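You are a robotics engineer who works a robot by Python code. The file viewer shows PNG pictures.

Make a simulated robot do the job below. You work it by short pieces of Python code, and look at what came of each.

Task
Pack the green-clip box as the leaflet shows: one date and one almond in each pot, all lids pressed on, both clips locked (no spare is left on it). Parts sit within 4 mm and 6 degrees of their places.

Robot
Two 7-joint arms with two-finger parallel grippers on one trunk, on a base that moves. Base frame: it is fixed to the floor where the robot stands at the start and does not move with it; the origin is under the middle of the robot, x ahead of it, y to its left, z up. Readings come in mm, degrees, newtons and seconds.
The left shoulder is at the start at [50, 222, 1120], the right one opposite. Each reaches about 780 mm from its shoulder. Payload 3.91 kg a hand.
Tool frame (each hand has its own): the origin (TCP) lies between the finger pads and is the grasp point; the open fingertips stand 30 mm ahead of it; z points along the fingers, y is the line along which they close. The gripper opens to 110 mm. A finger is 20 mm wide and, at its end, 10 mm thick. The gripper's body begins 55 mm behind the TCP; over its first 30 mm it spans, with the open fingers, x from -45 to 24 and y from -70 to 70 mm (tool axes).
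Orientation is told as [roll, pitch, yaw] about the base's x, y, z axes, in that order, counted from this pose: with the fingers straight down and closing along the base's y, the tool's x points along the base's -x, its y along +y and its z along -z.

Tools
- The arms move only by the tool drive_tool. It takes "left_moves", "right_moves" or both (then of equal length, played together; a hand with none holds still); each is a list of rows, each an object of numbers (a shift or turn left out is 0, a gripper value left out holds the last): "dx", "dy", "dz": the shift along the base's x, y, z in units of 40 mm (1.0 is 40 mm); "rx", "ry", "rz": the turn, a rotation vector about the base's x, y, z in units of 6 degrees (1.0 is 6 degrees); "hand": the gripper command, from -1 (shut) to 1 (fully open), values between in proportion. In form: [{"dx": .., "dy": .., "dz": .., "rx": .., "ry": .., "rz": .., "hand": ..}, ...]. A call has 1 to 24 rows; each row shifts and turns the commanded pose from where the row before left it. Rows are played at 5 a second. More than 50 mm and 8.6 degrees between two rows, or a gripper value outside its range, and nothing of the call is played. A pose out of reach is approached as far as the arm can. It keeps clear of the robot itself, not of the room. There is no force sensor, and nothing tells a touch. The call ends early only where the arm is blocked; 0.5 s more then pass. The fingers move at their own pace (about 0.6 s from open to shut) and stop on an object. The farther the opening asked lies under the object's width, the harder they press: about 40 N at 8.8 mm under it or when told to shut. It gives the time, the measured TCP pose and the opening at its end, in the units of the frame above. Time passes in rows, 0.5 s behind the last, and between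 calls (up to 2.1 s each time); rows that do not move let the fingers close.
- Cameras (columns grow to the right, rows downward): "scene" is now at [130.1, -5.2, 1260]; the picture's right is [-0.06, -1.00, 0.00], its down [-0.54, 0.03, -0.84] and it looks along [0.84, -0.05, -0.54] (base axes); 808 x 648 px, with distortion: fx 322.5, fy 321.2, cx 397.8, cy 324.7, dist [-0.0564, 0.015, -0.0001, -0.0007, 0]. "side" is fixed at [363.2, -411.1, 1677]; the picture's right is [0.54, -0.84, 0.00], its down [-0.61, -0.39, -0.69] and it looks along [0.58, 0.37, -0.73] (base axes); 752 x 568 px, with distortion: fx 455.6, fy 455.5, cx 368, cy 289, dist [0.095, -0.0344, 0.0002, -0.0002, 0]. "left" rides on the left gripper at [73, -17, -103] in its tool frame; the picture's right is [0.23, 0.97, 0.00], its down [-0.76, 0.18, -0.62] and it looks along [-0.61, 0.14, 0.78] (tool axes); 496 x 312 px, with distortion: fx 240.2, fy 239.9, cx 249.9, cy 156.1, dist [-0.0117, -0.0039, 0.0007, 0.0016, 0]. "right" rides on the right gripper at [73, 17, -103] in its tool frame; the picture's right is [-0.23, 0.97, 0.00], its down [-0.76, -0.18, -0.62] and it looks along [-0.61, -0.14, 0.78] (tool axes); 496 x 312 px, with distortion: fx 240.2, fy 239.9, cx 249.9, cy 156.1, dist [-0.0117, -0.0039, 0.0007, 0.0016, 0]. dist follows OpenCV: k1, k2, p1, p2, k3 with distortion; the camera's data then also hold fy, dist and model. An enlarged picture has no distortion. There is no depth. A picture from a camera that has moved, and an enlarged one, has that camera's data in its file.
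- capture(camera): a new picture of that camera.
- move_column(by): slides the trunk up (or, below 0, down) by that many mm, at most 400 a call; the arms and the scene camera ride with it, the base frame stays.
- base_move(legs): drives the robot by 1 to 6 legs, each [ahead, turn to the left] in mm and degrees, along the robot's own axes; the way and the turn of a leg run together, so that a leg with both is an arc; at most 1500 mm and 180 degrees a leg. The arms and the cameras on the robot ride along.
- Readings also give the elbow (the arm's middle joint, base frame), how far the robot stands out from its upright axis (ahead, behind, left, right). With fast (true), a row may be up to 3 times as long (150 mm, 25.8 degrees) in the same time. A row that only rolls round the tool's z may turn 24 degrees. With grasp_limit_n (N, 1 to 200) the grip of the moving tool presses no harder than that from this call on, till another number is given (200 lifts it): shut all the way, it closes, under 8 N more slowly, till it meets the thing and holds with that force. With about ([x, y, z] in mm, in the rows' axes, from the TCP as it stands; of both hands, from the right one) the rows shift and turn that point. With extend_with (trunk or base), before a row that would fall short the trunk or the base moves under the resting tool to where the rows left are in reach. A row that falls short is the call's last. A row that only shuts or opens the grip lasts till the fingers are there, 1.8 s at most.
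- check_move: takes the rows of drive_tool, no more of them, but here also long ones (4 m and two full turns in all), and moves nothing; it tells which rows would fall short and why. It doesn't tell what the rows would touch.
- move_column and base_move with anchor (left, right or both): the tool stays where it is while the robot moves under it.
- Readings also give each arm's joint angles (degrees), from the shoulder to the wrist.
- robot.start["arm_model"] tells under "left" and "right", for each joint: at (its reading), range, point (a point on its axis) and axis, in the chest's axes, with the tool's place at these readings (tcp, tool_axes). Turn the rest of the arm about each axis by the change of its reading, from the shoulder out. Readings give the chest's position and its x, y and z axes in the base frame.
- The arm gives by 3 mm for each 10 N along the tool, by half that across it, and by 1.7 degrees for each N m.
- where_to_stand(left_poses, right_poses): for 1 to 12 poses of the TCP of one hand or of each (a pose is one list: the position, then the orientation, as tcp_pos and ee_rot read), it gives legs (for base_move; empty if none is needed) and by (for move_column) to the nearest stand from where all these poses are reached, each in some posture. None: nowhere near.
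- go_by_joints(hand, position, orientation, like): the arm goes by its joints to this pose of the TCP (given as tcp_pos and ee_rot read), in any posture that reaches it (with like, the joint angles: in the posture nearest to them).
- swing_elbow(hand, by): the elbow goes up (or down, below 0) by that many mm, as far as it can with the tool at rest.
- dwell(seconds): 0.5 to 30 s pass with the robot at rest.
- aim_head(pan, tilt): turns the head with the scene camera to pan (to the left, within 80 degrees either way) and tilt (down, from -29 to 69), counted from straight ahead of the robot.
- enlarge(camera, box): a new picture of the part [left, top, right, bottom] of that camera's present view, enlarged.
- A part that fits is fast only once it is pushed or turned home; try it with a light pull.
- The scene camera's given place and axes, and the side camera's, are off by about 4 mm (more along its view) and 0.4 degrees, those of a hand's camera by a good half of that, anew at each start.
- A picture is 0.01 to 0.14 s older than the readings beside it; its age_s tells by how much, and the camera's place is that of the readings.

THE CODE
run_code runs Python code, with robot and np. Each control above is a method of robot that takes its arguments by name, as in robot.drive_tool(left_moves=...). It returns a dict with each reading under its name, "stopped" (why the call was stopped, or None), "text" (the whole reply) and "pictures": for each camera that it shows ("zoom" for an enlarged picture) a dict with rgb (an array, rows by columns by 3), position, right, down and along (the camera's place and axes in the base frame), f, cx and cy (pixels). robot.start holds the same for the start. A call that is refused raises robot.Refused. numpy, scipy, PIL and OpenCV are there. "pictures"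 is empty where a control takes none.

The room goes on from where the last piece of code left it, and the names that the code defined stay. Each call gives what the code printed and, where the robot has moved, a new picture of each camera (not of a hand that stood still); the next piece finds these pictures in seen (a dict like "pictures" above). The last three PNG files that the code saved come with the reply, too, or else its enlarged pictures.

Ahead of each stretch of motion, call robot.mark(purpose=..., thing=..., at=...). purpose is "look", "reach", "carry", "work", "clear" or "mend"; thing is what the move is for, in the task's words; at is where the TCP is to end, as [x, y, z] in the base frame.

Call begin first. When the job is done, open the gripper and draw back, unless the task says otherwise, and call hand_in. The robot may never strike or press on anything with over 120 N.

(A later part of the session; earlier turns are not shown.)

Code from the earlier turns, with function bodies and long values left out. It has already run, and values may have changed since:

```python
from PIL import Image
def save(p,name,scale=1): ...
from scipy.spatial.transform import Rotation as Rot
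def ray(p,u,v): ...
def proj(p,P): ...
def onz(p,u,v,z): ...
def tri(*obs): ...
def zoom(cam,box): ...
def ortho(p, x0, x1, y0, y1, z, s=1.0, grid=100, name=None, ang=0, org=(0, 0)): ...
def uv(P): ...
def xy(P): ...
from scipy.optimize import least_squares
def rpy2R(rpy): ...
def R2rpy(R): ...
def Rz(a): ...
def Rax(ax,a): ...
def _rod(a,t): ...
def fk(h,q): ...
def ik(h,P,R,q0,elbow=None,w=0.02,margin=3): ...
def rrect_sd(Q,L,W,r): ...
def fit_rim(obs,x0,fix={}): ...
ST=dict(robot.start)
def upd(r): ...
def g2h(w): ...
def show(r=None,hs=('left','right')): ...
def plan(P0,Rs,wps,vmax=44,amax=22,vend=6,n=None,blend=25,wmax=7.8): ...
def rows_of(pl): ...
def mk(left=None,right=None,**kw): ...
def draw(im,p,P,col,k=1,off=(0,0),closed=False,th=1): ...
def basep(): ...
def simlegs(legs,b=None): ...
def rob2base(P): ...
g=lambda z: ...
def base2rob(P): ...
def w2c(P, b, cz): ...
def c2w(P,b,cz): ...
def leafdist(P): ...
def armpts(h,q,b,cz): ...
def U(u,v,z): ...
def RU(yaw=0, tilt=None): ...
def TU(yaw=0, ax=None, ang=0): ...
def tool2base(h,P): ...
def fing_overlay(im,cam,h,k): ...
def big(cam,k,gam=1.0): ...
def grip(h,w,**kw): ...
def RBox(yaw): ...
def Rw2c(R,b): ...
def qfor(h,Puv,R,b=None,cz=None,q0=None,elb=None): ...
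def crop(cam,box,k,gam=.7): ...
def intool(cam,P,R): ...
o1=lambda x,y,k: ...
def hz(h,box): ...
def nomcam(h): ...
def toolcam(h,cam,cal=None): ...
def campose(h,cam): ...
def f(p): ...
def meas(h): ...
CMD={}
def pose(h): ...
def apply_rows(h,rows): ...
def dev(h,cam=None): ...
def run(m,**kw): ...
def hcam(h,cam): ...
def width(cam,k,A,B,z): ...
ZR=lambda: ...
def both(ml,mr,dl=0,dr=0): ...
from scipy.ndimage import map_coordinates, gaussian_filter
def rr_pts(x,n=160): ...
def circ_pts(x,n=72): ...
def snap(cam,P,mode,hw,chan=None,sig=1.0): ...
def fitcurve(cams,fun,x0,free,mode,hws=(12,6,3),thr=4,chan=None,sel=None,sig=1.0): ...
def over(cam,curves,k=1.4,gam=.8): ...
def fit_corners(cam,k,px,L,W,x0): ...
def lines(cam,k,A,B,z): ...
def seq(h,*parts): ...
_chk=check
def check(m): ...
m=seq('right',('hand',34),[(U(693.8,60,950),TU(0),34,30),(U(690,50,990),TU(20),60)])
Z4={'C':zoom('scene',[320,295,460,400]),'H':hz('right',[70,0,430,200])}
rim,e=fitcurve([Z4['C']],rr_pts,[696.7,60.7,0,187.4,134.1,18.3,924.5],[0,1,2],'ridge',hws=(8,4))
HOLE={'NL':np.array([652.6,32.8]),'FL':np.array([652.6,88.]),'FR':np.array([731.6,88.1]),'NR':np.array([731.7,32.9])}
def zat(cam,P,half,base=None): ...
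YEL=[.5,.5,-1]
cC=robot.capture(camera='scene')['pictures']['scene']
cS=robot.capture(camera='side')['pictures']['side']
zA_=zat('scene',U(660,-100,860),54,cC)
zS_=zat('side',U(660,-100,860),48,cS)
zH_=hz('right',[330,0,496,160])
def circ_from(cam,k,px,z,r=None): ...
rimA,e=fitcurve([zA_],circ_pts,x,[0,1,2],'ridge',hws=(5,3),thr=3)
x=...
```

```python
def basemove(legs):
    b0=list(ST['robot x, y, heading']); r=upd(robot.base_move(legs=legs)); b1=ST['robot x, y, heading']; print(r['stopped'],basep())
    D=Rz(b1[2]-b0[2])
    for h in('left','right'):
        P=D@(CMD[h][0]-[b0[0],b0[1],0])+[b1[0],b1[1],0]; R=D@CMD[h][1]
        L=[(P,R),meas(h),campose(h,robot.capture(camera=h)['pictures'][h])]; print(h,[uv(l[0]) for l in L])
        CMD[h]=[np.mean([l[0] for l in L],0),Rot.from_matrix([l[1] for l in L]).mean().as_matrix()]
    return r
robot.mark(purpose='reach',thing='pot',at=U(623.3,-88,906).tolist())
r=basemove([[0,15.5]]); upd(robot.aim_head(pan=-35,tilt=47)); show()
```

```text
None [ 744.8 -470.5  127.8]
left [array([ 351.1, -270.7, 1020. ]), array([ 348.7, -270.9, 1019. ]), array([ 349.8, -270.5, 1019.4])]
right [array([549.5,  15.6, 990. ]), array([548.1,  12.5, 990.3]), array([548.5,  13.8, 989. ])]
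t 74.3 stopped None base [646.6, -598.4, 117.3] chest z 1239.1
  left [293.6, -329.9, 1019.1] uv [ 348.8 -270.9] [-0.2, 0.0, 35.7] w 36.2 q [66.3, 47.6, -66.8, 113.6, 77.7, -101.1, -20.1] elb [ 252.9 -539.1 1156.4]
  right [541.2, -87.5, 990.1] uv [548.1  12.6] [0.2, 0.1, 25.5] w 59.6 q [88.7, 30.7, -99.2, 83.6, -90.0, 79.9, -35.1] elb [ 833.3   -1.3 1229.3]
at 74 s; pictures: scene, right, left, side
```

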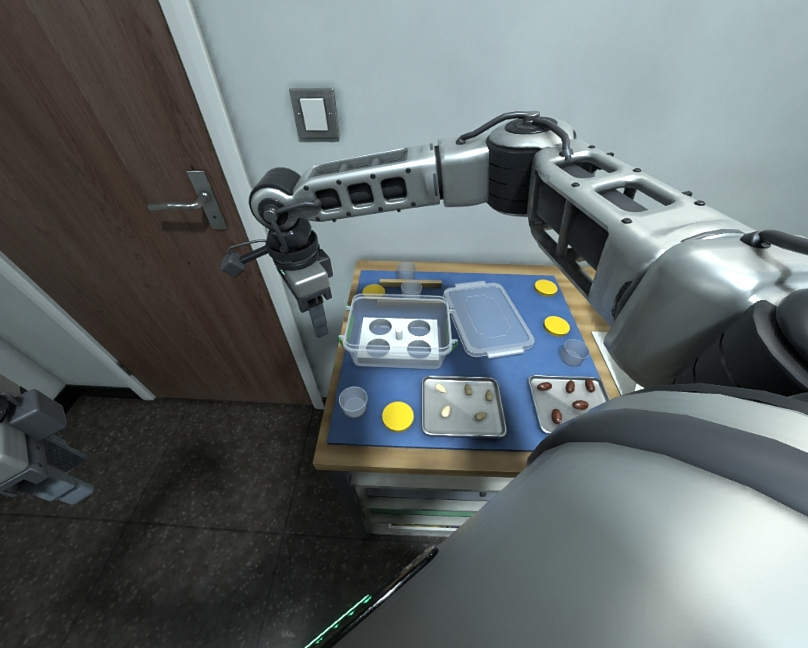

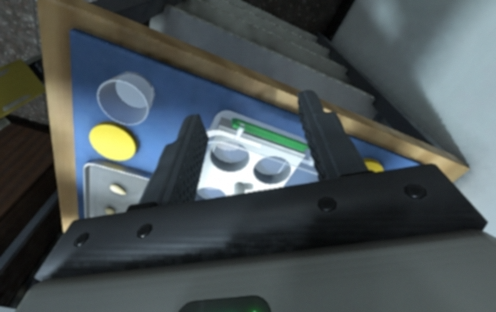

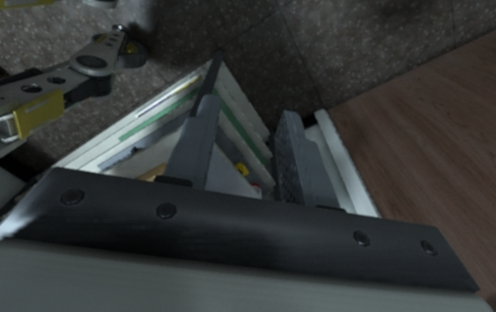

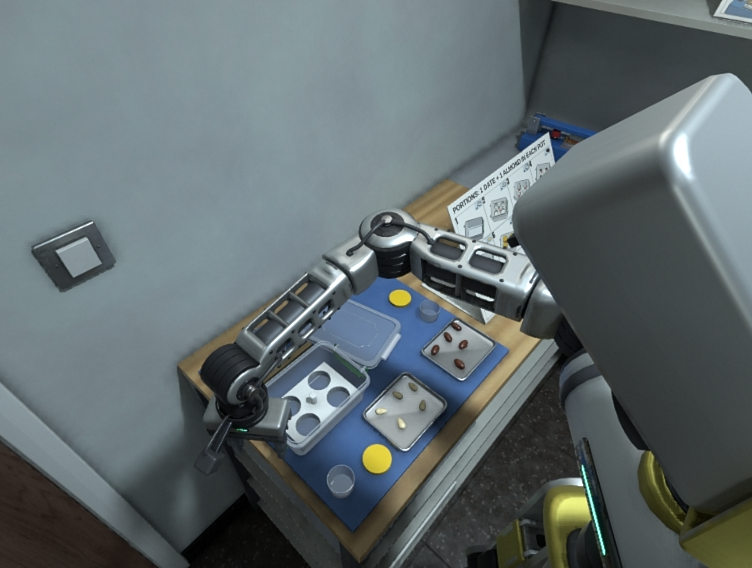

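```python
def hough(cam,c0,r,z,mode='ridge',rad=9,chan=None,step=0.5):
    """search the circle's centre on a grid in the plane z"""
    s=4; n=int((r+rad+4)*s); ax=(np.arange(2*n+1)-n)/s; Uu,Vv=np.meshgrid(c0[0]+ax,c0[1]+ax,indexing='ij')
    q=proj(cam,xy(np.c_[Uu.ravel(),Vv.ravel(),np.full(Uu.size,z)])); im=np.asarray(cam['rgb'],float); im=im.mean(2) if chan is None else im@np.array(chan,float)
    O=map_coordinates(gaussian_filter(im,0.8),[q[:,1],q[:,0]],order=1,mode='nearest').reshape(Uu.shape)
    t=np.linspace(0,2*np.pi,90,endpoint=False); g_=np.arange(-rad,rad+.01,step); best=None
    DU,DV=np.meshgrid(g_,g_,indexing='ij')
    def ring(rr): return map_coordinates(O,[(DU[...,None]+rr*np.cos(t))*s+n,(DV[...,None]+rr*np.sin(t))*s+n],order=1)
    if mode=='ridge': sc=ring(r)-np.maximum(ring(r-1.6),ring(r+1.6))
    elif mode=='in': sc=ring(r-1)-ring(r+1)
    else: sc=ring(r+1)-ring(r-1)
    sc=np.clip(sc,0,12).mean(-1); i=np.unravel_index(sc.argmax(),sc.shape); return np.array([c0[0]+DU[i],c0[1]+DV[i]]),round(sc[i],1)
def findc(cam,c0,r,z,mode='ridge',rad=9,chan=None,thr=3,free=(0,1,2),sel=None):
    c,sc=hough(cam,c0,r,z,mode,rad,chan); x,e=fitcurve([cam],circ_pts,[*c,r,z],list(free),mode,hws=(4,3),thr=thr,chan=chan,sel=sel); return x,(sc,e)
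PZ=885.
robot.mark(purpose='reach',thing='pot',at=U(623.3,-88,906).tolist())
m=mk(right=[(U(615,-80,975),TU(80),68),(U(623.3,-88,938),TU(90),68,20)],blend=25); r=run(m)
Hc=zat('right',U(623,-88,880),62); x,e=findc(Hc,[623.3,-88],23,PZ); print(x,e); Image.fromarray(over(Hc,[circ_pts(x)],2)).save('a.png')
```

```text
t 76.7 chest 1239.1 base [646.6, -598.4, 117.3]
  right cmd [623.3 -88.  938. ] dev [ 1.6 -1.3 -1.6] [0.1 0.1 0.2] w 67.7 q [84.1, 40.7, -105.4, 113.9, -102.4, 74.3, -66.8] elb [ 886.8    3.1 1208.1]
[622.3 -88.8  22.7 885. ] (np.float64(10.1), (71, 72, 0.23))
at 77 s; pictures: scene, right, side, a.png
```

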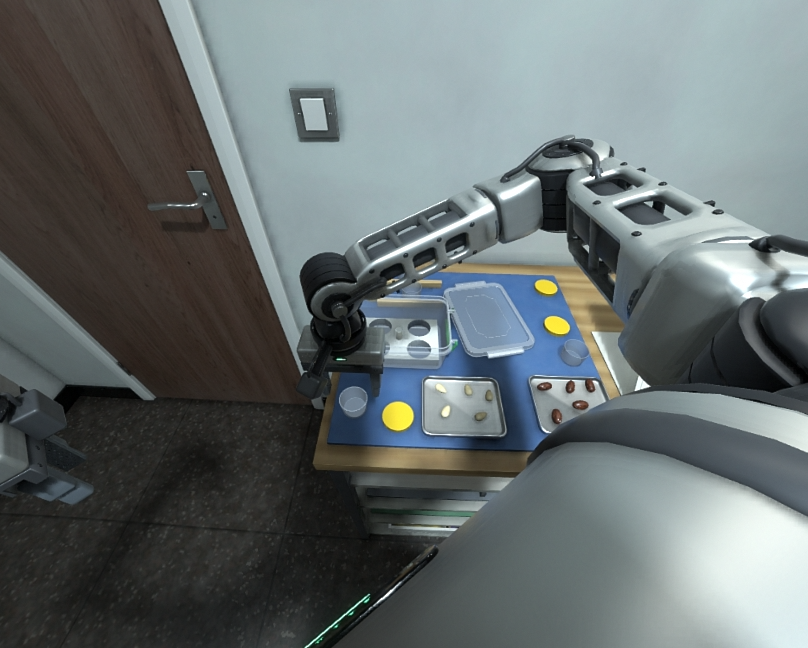

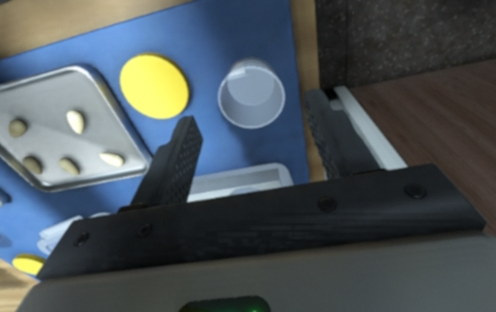

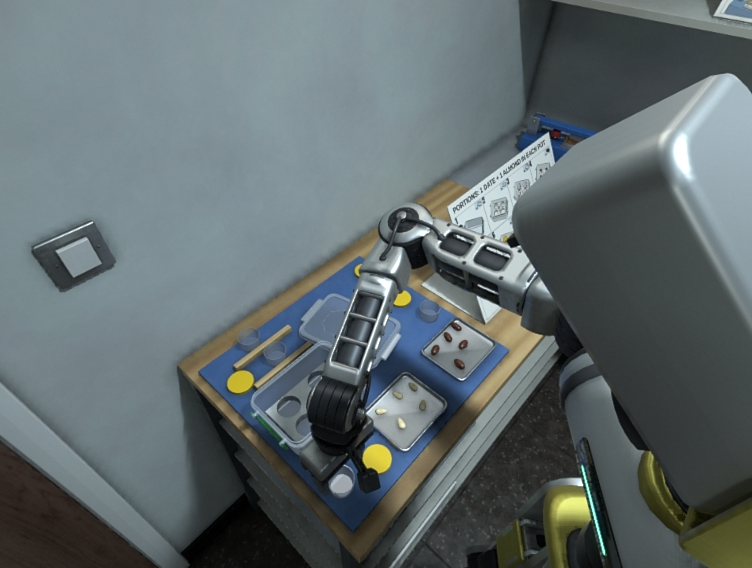

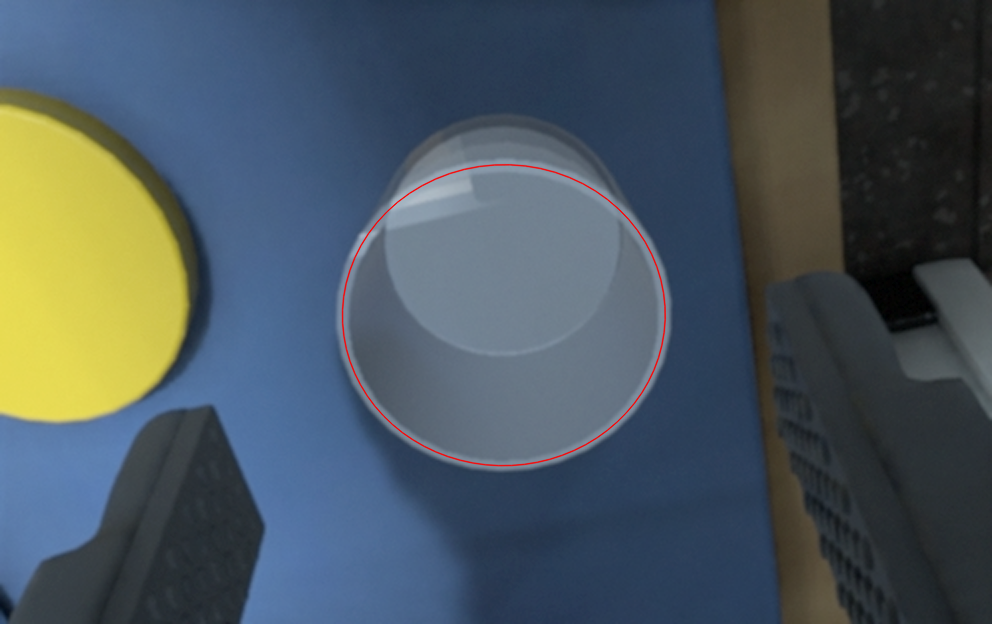

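```python
def inhand(R,r,zt,mode='ridge',c0=None,chan=None,rad=5,thr=3,half=66,free=(0,1,2),sel=None):
    """circle of a held, level thing whose centre is zt below the TCP; returns its offset from the TCP in table axes"""
    P=uv(pose('right')[0]); c0=P[:2]+(0 if c0 is None else c0)
    Hc=zat('right',U(*c0,P[2]-zt-8),half); x,e=findc(Hc,c0,r,P[2]-zt,mode,rad,chan,thr,free,sel); return Hc,x,e
m=seq('right',[(U(622.3,-88.8,920),TU(90),62,16),(U(622.3,-88.8,906),TU(90),62,12)],('hand',0)); r=run(m,grasp_limit_n=15)
Hc,x,e=inhand(None,22.7,21); print('held',x,e)
robot.mark(purpose='carry',thing='pot',at=U(*HOLE['NL'],908).tolist())
if 42<r['right_grip_width']<50:
    m=mk(right=[(U(623,-86,1000),TU(90),None),(U(*HOLE['NL'],1000),TU(90),None),(U(*HOLE['NL'],938),TU(90),None,28)],blend=30); r=run(m)
    Hc,x,e=inhand(None,22.7,21,half=80); print('held',x,e)
    cs=[circ_pts(x)]
    for n in HOLE:
        y,e=findc(Hc,HOLE[n],23.1,873.5,'out',4,thr=8); print(n,y,e); cs.append(circ_pts(y))
    Image.fromarray(over(Hc,cs,2.4)).save('a.png')
    Image.fromarray(big(zat('scene',U(690,45,890),50),1.3,.8)).save('b.png')
```

```text
t 79.4 chest 1236.2 base [646.6, -598.4, 117.3]
  right cmd [622.3 -88.8 906. ] dev [ 1.2 -1.8 -0.3] [-0.1  0.2  0.1] w 45.6 q [82.0, 39.0, -108.6, 111.3, -105.2, 70.4, -66.4] elb [ 881.5    1.2 1195. ]
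held [621.8 -89.5  22.4 885. ] (np.float64(9.5), (66, 72, 0.25))
t 81.8 chest 1236.1 base [646.6, -598.4, 117.3]
  right cmd [652.6  32.8 938. ] dev [ 1.  -1.7 -0.5] [-0.1  0.1 -0. ] w 45.6 q [85.7, 48.8, -104.7, 97.3, -95.3, 72.6, -92.4] elb [ 927.9   -0.6 1214. ]
held [652.1  32.   22.4 917. ] (np.float64(5.0), (57, 72, 0.3))
NL [652.5  31.7  23.1 873.5] (np.float64(10.5), (55, 65, 0.26))
FL [652.4  86.5  23.  873.5] (np.float64(10.1), (56, 56, 0.04))
FR [730.7  87.2  23.3 873.5] (np.float64(4.9), (25, 26, 0.1))
NR [731.1  31.9  23.  873.5] (np.float64(12.0), (60, 64, 0.16))
at 82 s; pictures: scene, right, side, a.png, b.png
```

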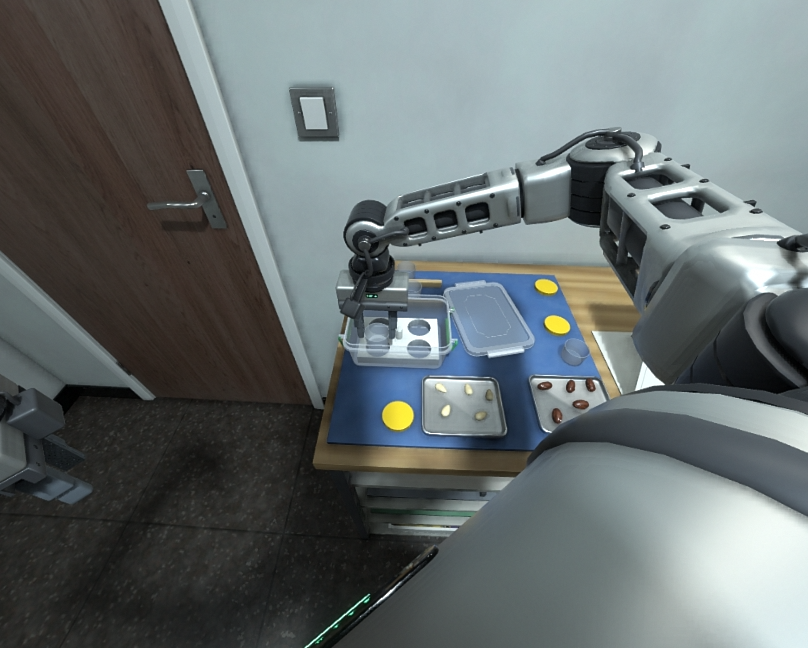

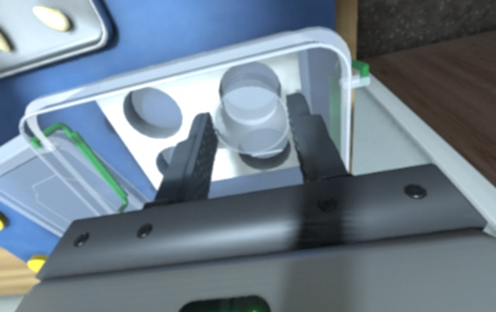

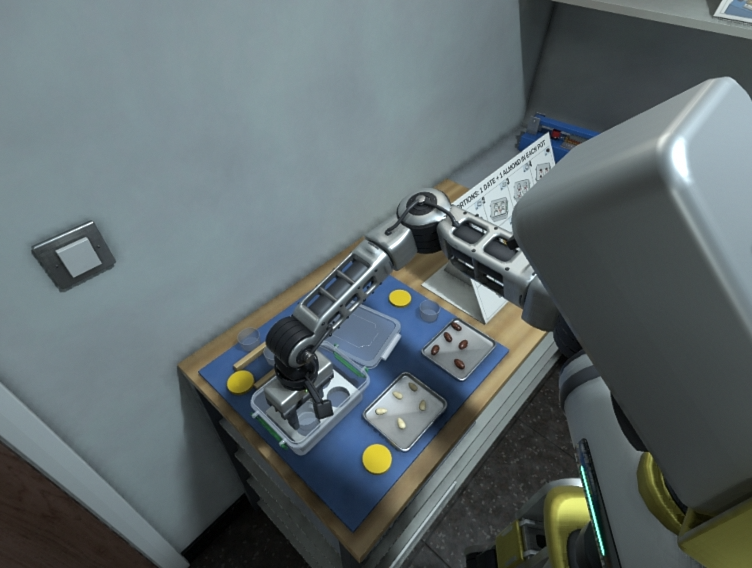

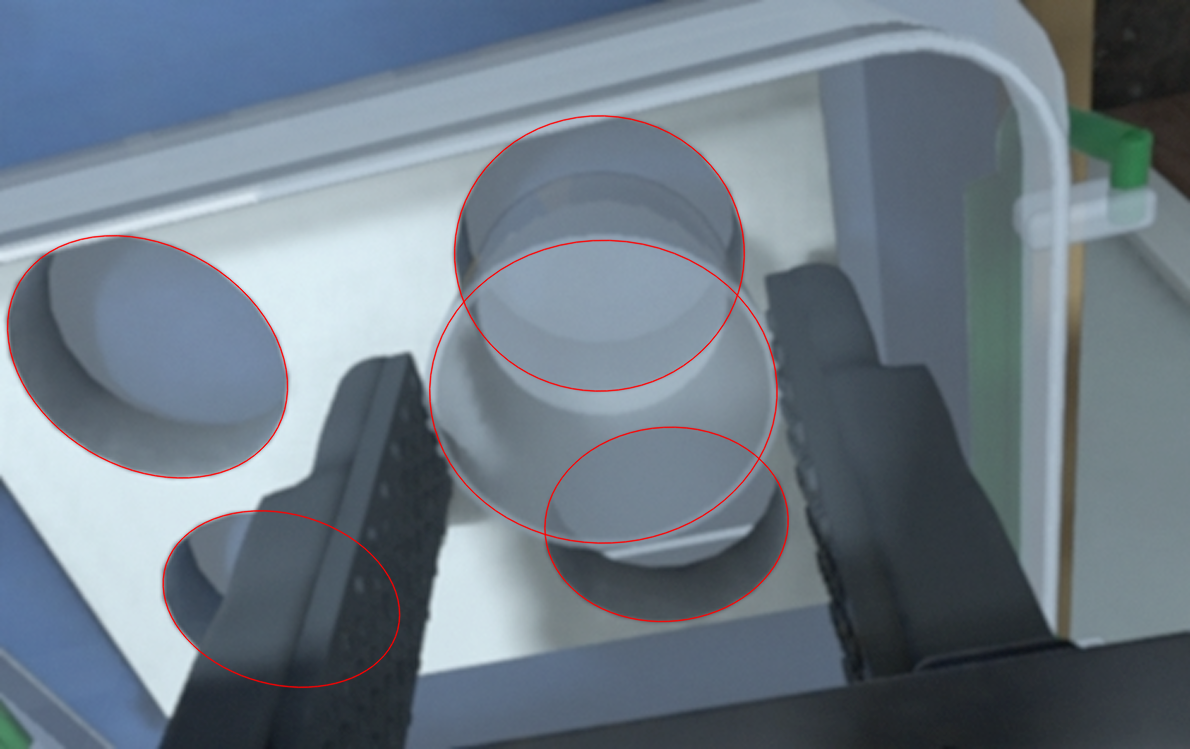

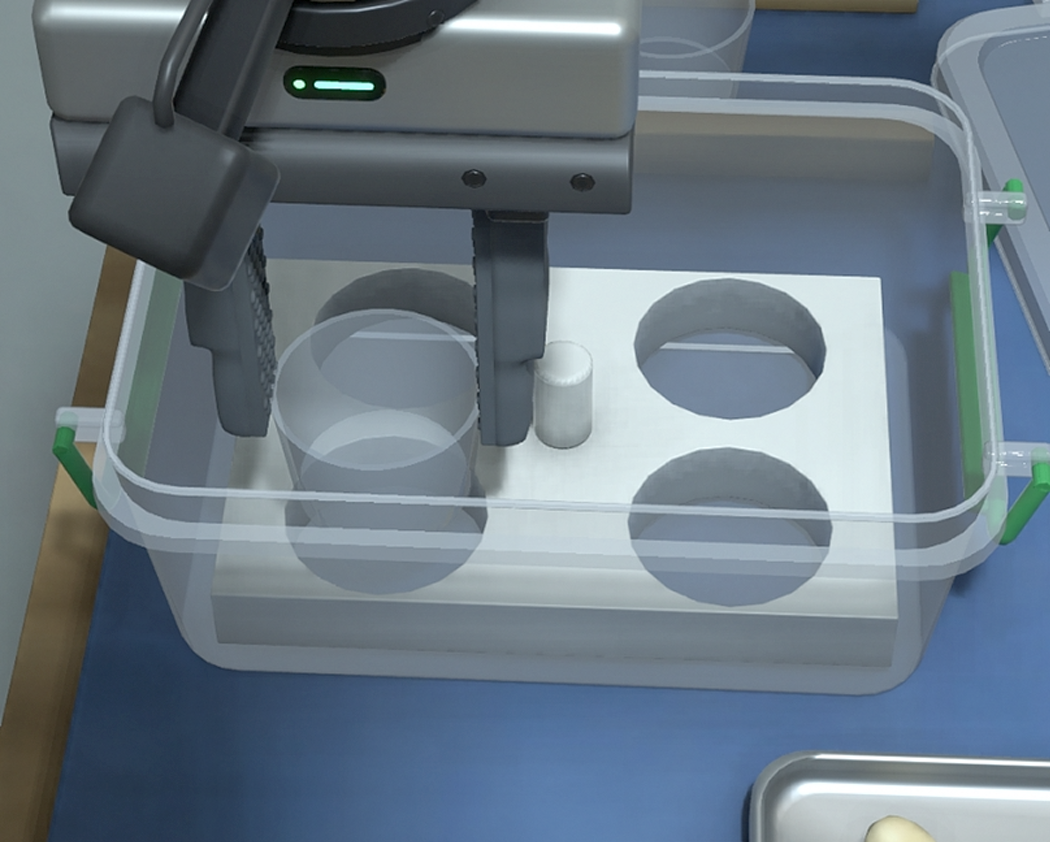

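```python
for n in HOLE: HOLE[n]=HOLE[n]+[-0.3,-1.1]
def seat_pot(c,R,z=907.5):
    m=seq('right',[(U(*c,925),R,None,12),(U(*c,z),R,None,9),dict(vend=4)]); return run(m)
r=seat_pot((653,31.6),TU(90))
robot.mark(purpose='clear',thing='pot',at=U(653,31.6,975).tolist())
run(seq('right',('hand',56),[(U(653,31.6,945),TU(90),56,30),dict(vend=20)]))
robot.mark(purpose='reach',thing='pot',at=U(714.5,204,906).tolist())
m=mk(right=[(U(655,35,980),TU(90),56),(U(714,200,980),TU(90),68),(U(714.5,204,938),TU(90),68,25)],blend=25); r=run(m)
Hc=zat('right',U(714,204,880),62); x,e=findc(Hc,[714.5,204],22.7,884); print(x,e); Image.fromarray(over(Hc,[circ_pts(x)],2)).save('a.png')
Image.fromarray(big(zat('scene',U(690,45,890),50),1.3,.8)).save('b.png')
```

```text
t 82.9 chest 1236.2 base [646.6, -598.4, 117.3]
  right cmd [653.   31.6 907.5] dev [ 1.5 -0.2  1.1] [-0.1  0.1 -0. ] w 45.6 q [82.3, 47.3, -105.6, 94.9, -97.4, 69.3, -92.5] elb [ 922.6    2.  1202.5]
t 84.4 chest 1236.1 base [646.6, -598.4, 117.3]
  right cmd [653.   31.6 945. ] dev [-0.4  0.5 -0.8] [-0.1  0.1 -0. ] w 55.8 q [85.9, 49.1, -103.7, 97.8, -95.1, 73.7, -92.4] elb [ 931.3    1.  1216.4]
t 86.4 chest 1237.4 base [646.6, -598.4, 117.3]
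  right cmd [714.5 204.  938. ] dev [-1.   0.9  1.3] [-0.2  0.1 -0. ] w 68.1 q [82.3, 43.9, -99.7, 53.3, -85.3, 74.7, -133.0] elb [ 905.5    2.7 1205.8]
[717.  203.2  22.5 884. ] (np.float64(10.0), (72, 72, 0.2))
at 86 s; pictures: scene, right, side, a.png, b.png
```

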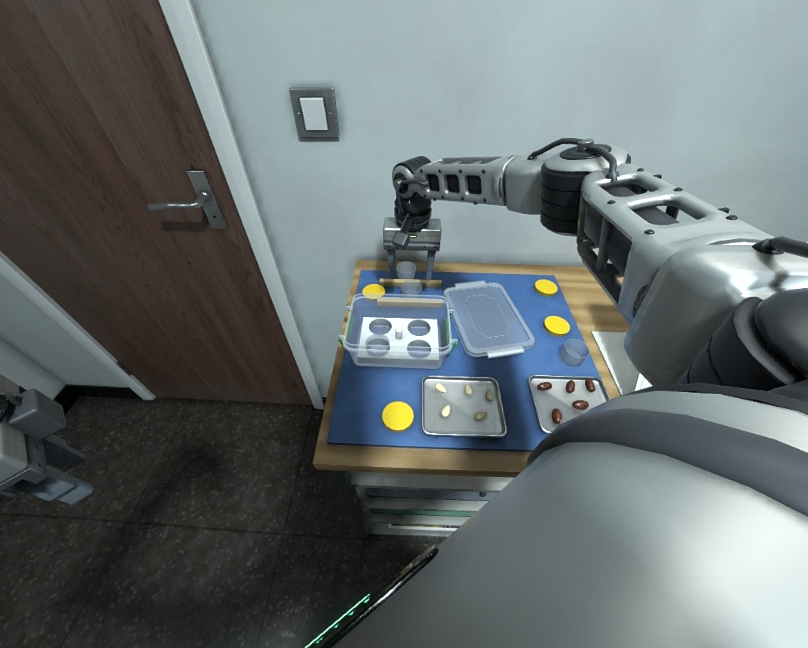

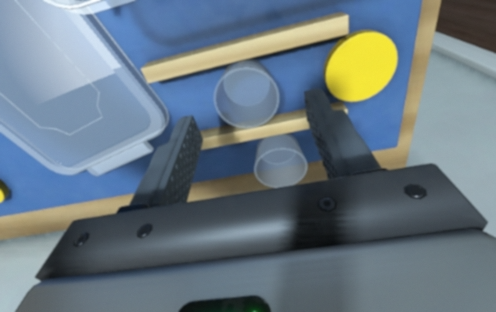

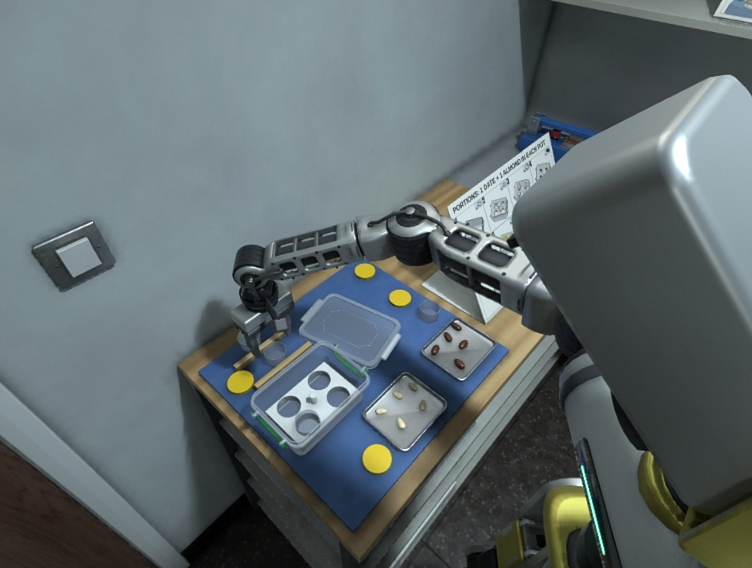

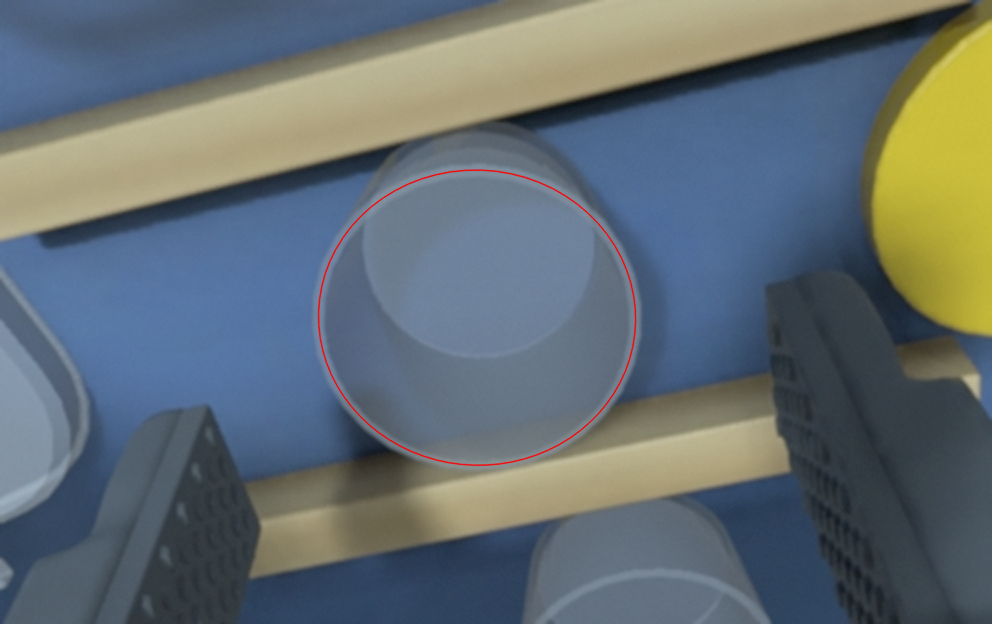

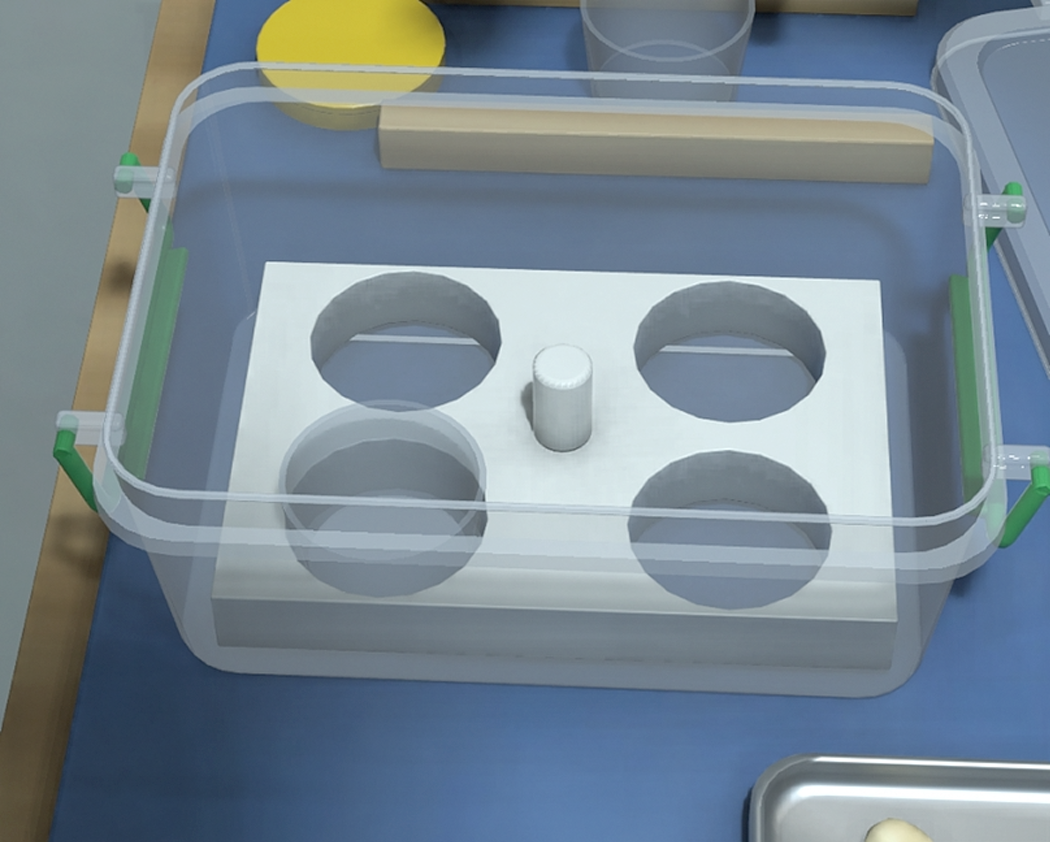

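```python
def findpot(cam,c0,z=884,rad=9): return findc(cam,c0,22.7,z,'ridge',rad,free=(0,1,3))
x,e=findpot(Hc,[717,203]); print(x,e); potB=x
Hw=hz('right',[200,10,420,200]); xc,e=findpot(Hw,[702,277],883); print('C',xc,e)
l2,e=findc(Hw,[626,209],26,862,'in',9,chan=YEL,thr=8); print('lid2',l2,e)
def pot_to(c,zr,R,hole,via=None,zt=22.):
    zg=zr+zt
    m=seq('right',[(U(*c,zg+14),R,62,16),(U(*c,zg),R,62,12)],('hand',0)); r=run(m,grasp_limit_n=15)
    assert 42<r['right_grip_width']<50
    robot.mark(purpose='carry',thing='pot',at=U(*HOLE[hole],zg+2).tolist())
    R2=R if via is None else via
    m=mk(right=[(U(c[0],c[1]-3,1000),R,None),(U(*HOLE[hole],1000),R2,None),(U(*HOLE[hole],936),R2,None,28)],blend=30); run(m)
    return look_hole(hole,zt)
def look_hole(hole,zt=22.,off=0):
    Hc,x,e=inhand(None,22.7,zt,half=80,free=(0,1,3),c0=off); P=uv(pose('right')[0]); print('held',x,e,'offset',x[[0,1,3]]-P)
    cs=[circ_pts(x)]
    for n in HOLE:
        y,e=findc(Hc,HOLE[n],23.1,873.5,'out',4,thr=8); print(n,y,e); cs.append(circ_pts(y))
        if n==hole: t=y
    Image.fromarray(over(Hc,cs,2.2)).save('a.png')
    tg=t[:2]-(x[:2]-P[:2]); print('target',tg,'z',P[2]-x[3]+885.5); return tg,P[2]-x[3]+885.5
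tg,zz=pot_to(potB[:2],potB[3],TU(90),'FR')
```

```text
[717.2 204.   22.7 882.3] (np.float64(10.0), (72, 72, 0.2))
C [703.6 276.2  22.7 880.9] (np.float64(7.0), (67, 72, 0.21))
lid2 [631.2 208.7  25.7 862. ] (np.float64(12.0), (72, 72, 0.1))
t 89.4 chest 1237.4 base [646.6, -598.4, 117.3]
  right cmd [717.2 204.  904.3] dev [-2.5 -0.6  0.3] [-0.2  0.1 -0. ] w 46.8 q [78.4, 42.6, -99.7, 50.7, -85.3, 71.0, -134.2] elb [ 896.4   -0.7 1186.5]
t 91.7 chest 1240.1 base [646.6, -598.4, 117.3]
  right cmd [731.3  87.  936. ] dev [-0.7  1.1  0.3] [-0.3  0.1  0.1] w 46.8 q [83.9, 60.1, -103.2, 93.4, -94.0, 71.7, -108.0] elb [ 985.7  -14.4 1219.4]
held [731.   89.   22.7 914. ] (np.float64(7.3), (63, 72, 0.07)) offset [ -0.3   2.  -22. ]
numpy/_core/fromnumeric.py:3860: RuntimeWarning: Mean of empty slice.
  return _methods._mean(a, axis=axis, dtype=dtype,
numpy/_core/_methods.py:144: RuntimeWarning: invalid value encountered in scalar divide
  ret = ret.dtype.type(ret / rcount)
NL [648.3  35.2  23.1 873.5] (np.float64(0.7), (0, 0, nan))
FL [655.4  85.7  23.  873.5] (np.float64(7.2), (34, 34, 0.21))
FR [733.9  85.9  23.1 873.5] (np.float64(11.0), (65, 66, 0.2))
NR [733.9  30.7  23.2 873.5] (np.float64(5.0), (18, 18, 0.14))
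target [734.1  83.8] z 907.5449908688669
at 92 s; pictures: scene, right, side, a.png
```

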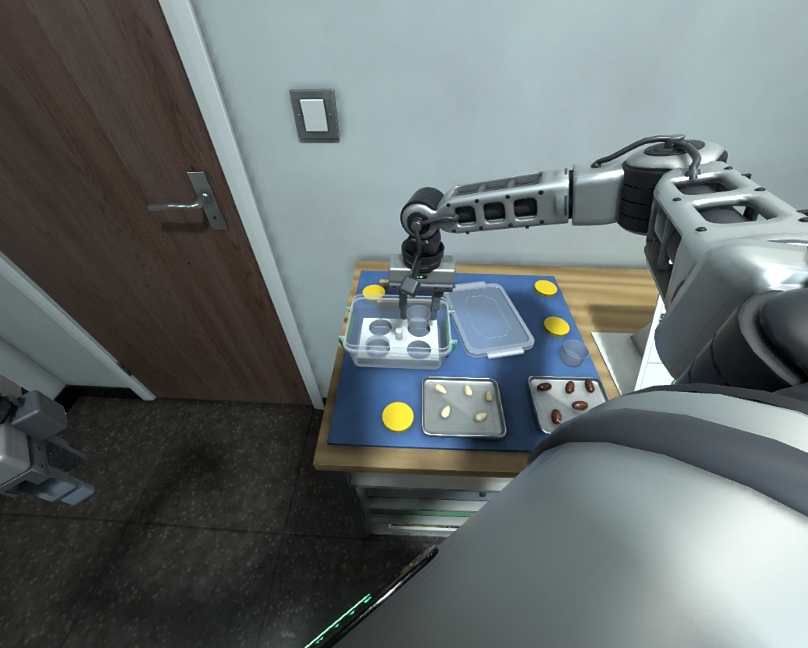

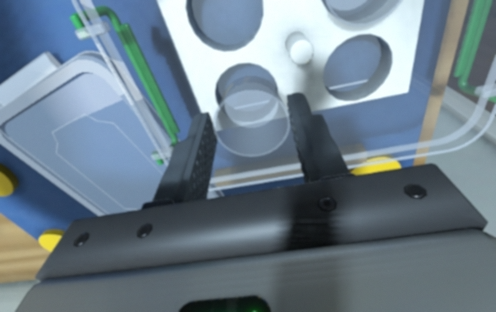

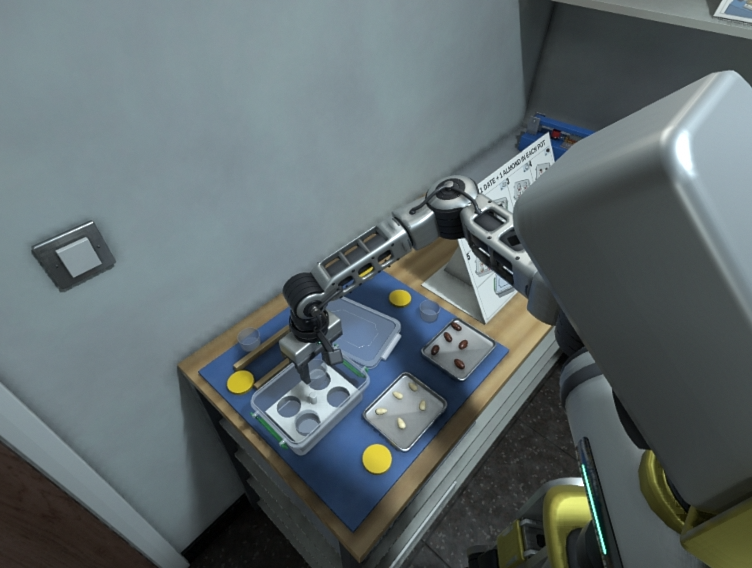

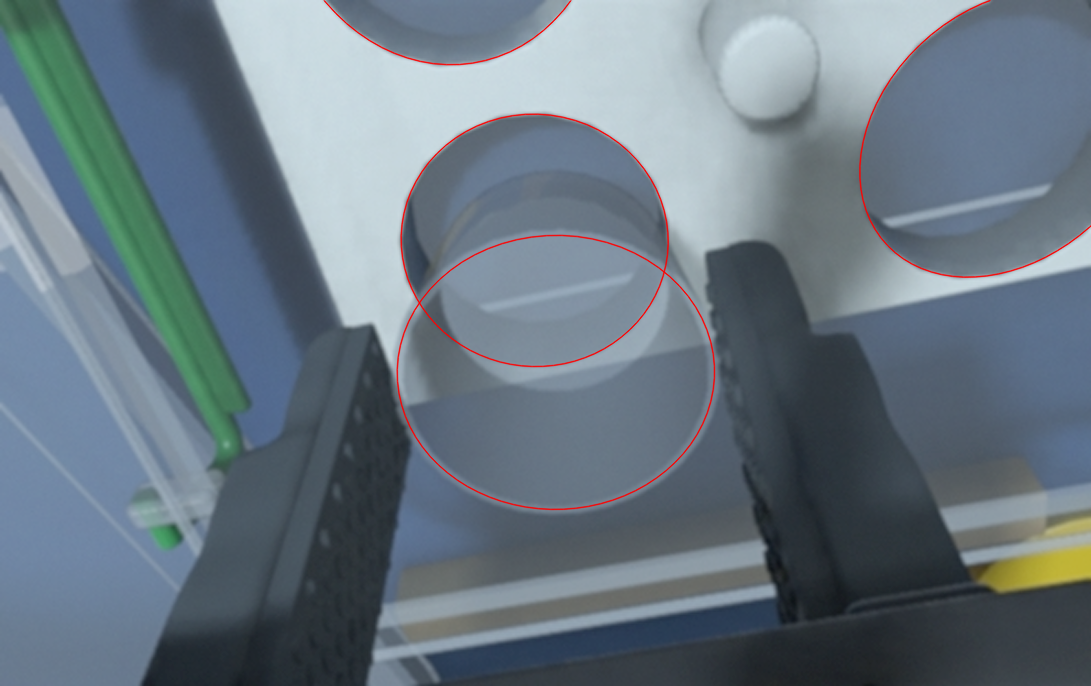

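```python
def seat_pot(c,R,z=907.5):
    m=seq('right',[(U(*c,z+21),R,None,8),(U(*c,z),R,None,9),dict(vend=4)]); return run(m)
r=seat_pot(tg,TU(90),907.5)
Hc=zat('right',U(734,86,878),80); x,e=findpot(Hc,tg+[0,2],885.5,4); print(x,e)
y,e=findc(Hc,[655,86],23.1,873.5,'out',4,thr=8); print(y,e)
Image.fromarray(over(Hc,[circ_pts(x),circ_pts(y)],2.2)).save('a.png')
```

```text
t 92.8 chest 1240.2 base [646.6, -598.4, 117.3]
  right cmd [734.1  83.8 907.5] dev [ 0.4 -1.1  0. ] [-0.3  0.1 -0. ] w 46.9 q [80.5, 59.3, -104.1, 92.3, -95.8, 68.0, -107.6] elb [ 986.1  -12.5 1208. ]
[733.8  85.7  22.7 885.6] (np.float64(8.1), (67, 72, 0.2))
[655.7  85.5  22.9 873.5] (np.float64(8.4), (35, 35, 0.21))
at 93 s; pictures: scene, right, side, a.png
```

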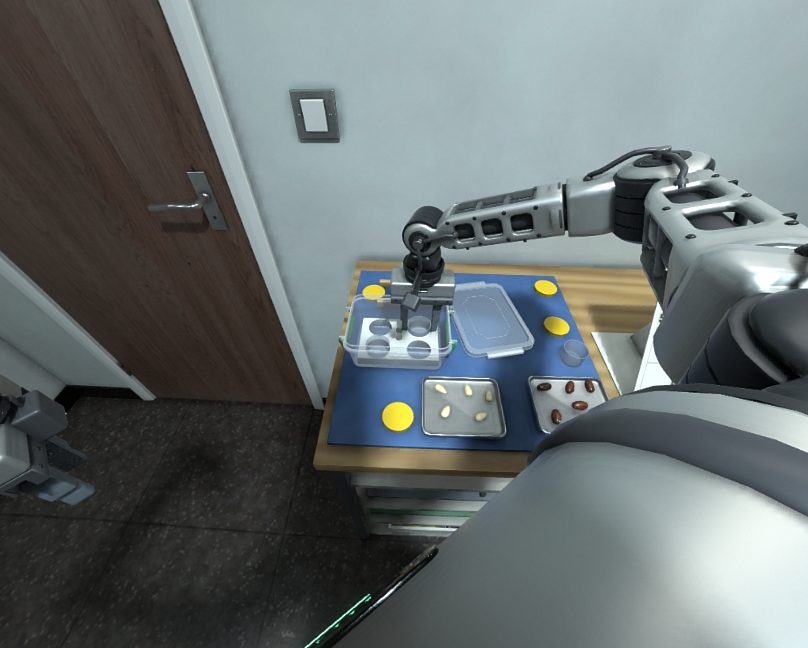

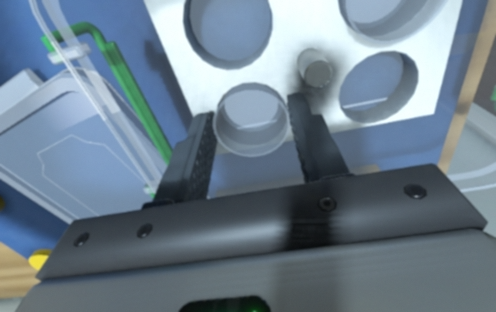

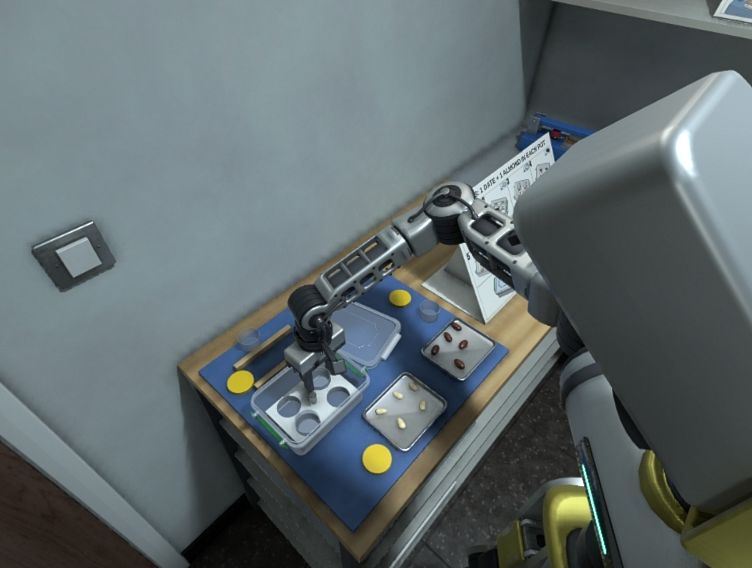

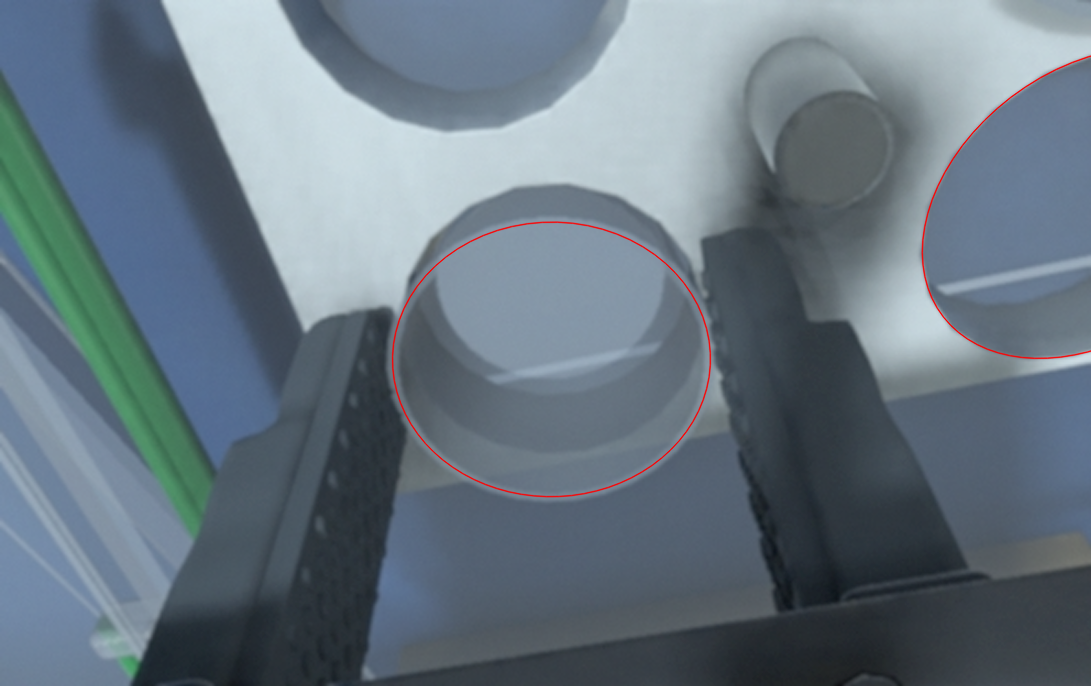

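```python
def release(c,z,R,w=56,ztop=972):
    robot.mark(purpose='clear',thing='pot',at=U(*c,ztop).tolist())
    return run(seq('right',('hand',w),[(U(*c,ztop),R,w,34),dict(vend=20)]))
release(tg,907.5,TU(90))
RT19=TU(90,[1,0,0],19); print(uv(RT19[:,2]))
def tcp_for(cz3,R,d): return np.array(cz3,float)-d*uv(R[:,2])
Pg=tcp_for([703.5,276,882.3],RT19,24)
robot.mark(purpose='reach',thing='pot',at=U(*Pg).tolist())
m=mk(right=[(U(715,200,980),TU(90,[1,0,0],14),68),(U(Pg[0],Pg[1]-3,960),RT19,68),(U(Pg[0],Pg[1],Pg[2]+32),RT19,68,20)],blend=25); c=check(m)
if 'every row' in c['text']:
    r=run(m); Hc=zat('right',U(703,276,878),62); potC,e=findpot(Hc,[703.5,276],882.3); print(potC,e); Image.fromarray(over(Hc,[circ_pts(potC)],2)).save('a.png')
```

```text
t 94.3 chest 1240.3 base [646.6, -598.4, 117.3]
  right cmd [734.1  83.8 972. ] dev [0.6 1.1 0.9] [-0.2  0.1 -0. ] w 55.8 q [88.4, 62.5, -102.6, 96.9, -92.2, 76.2, -107.5] elb [ 997.6  -16.9 1231.2]
[-0.   0.3 -0.9]
7 rows: every row is in reach
t 96.1 chest 1236.9 base [646.6, -598.4, 117.3]
  right cmd [703.5 268.2 937. ] dev [1.4 1.5 1.8] [-0.2 -0.1 -0.1] w 67.7 q [82.4, 40.8, -103.0, 49.1, -98.0, 60.3, -128.0] elb [ 889.2   -0.5 1200.1]
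[700.4 275.6  22.7 882.6] (np.float64(10.4), (72, 72, 0.03))
at 96 s; pictures: scene, right, side, a.png
```

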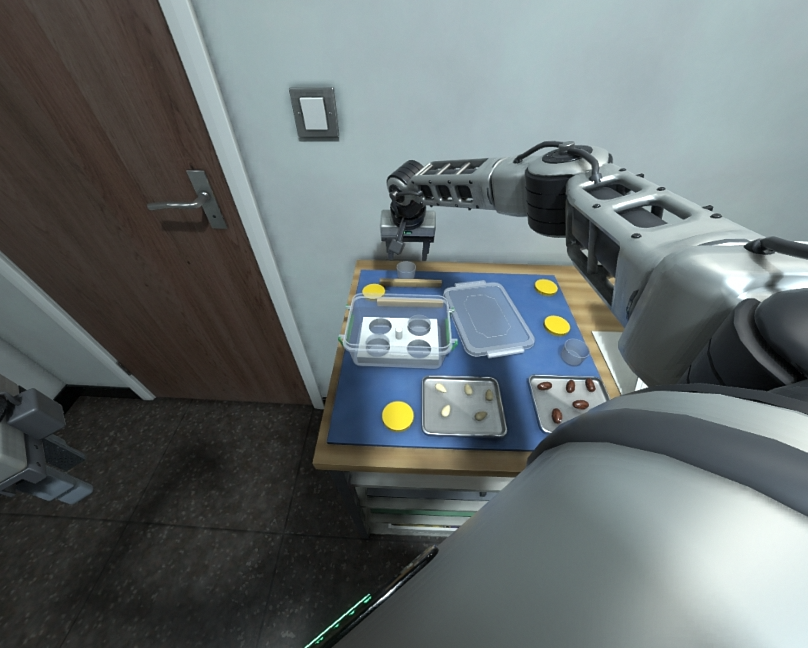

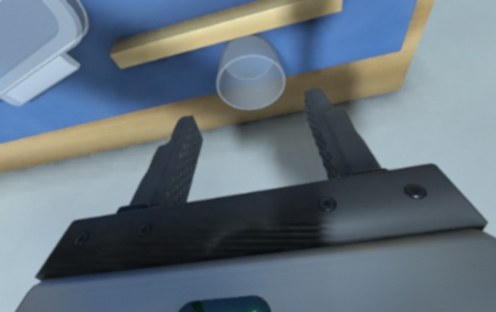

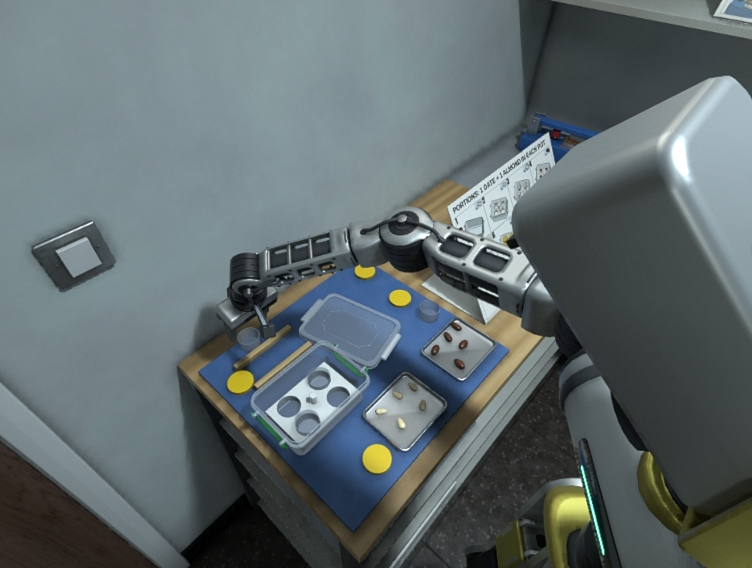

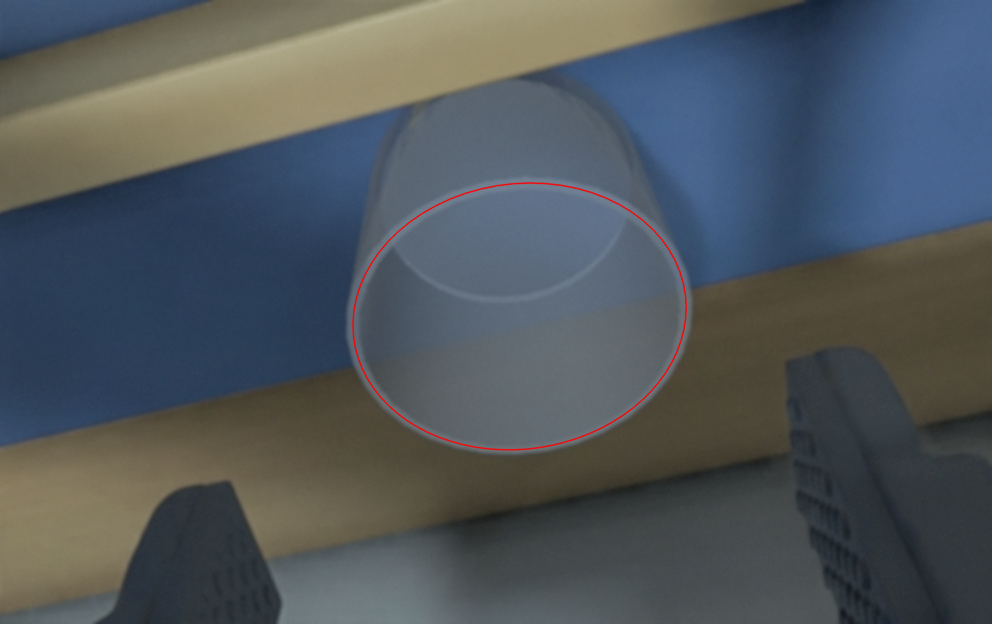

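```python
HOLE={'NL':np.array([653.6,31.2]),'FL':np.array([653.6,86.2]),'FR':np.array([732.6,86.4]),'NR':np.array([732.6,31.3])}
Pg=tcp_for([potC[0],potC[1],potC[3]],RT19,24); off=np.array([potC[0],potC[1],potC[3]])-Pg
m=seq('right',[(U(Pg[0],Pg[1],Pg[2]+14),RT19,62,16),(U(*Pg),RT19,62,12)],('hand',0)); r=run(m,grasp_limit_n=15)
assert 42<r['right_grip_width']<50
t=HOLE['FL']-off[:2]
robot.mark(purpose='carry',thing='pot',at=U(*t,908).tolist())
m=mk(right=[(U(Pg[0],Pg[1]-5,1000),RT19,None),(U(*t,1000),RT19,None),(U(*t,937),RT19,None,28)],blend=30); run(m)
tg,zz=look_hole('FL',22.7,off[:2])
Image.fromarray(big(zat('scene',U(690,55,890),50),1.3,.8)).save('b.png')
```

```text
t 98.8 chest 1236.9 base [646.6, -598.4, 117.3]
  right cmd [700.4 267.8 905.2] dev [-1.3 -1.5  0.6] [-0.2 -0.1 -0.1] w 47.1 q [78.4, 37.8, -102.8, 44.5, -97.9, 56.9, -128.5] elb [ 870.6   -3.4 1182.8]
t 101.4 chest 1241.5 base [646.6, -598.4, 117.3]
  right cmd [653.6  78.4 937. ] dev [-0.2 -1.4 -0.4] [-0.2  0.3  0.1] w 47.1 q [84.5, 48.0, -106.7, 99.2, -117.2, 71.4, -82.5] elb [ 924.6    1.  1216.8]
held [653.4  88.5  22.7 913.9] (np.float64(8.1), (72, 72, 0.22)) offset [ -0.2  10.1 -23.1]
NL [654.6  33.   22.  873.5] (np.float64(6.8), (11, 11, 0.16))
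FL [653.9  87.1  23.1 873.5] (np.float64(9.6), (48, 51, 0.23))
FR [732.6  87.5  23.1 873.5] (np.float64(9.8), (49, 52, 0.21))
NR [733.   32.   23.6 873.5] (np.float64(4.9), (12, 12, 0.2))
target [654.1  77. ] z 908.561344700132
at 101 s; pictures: scene, right, side, a.png, b.png
```

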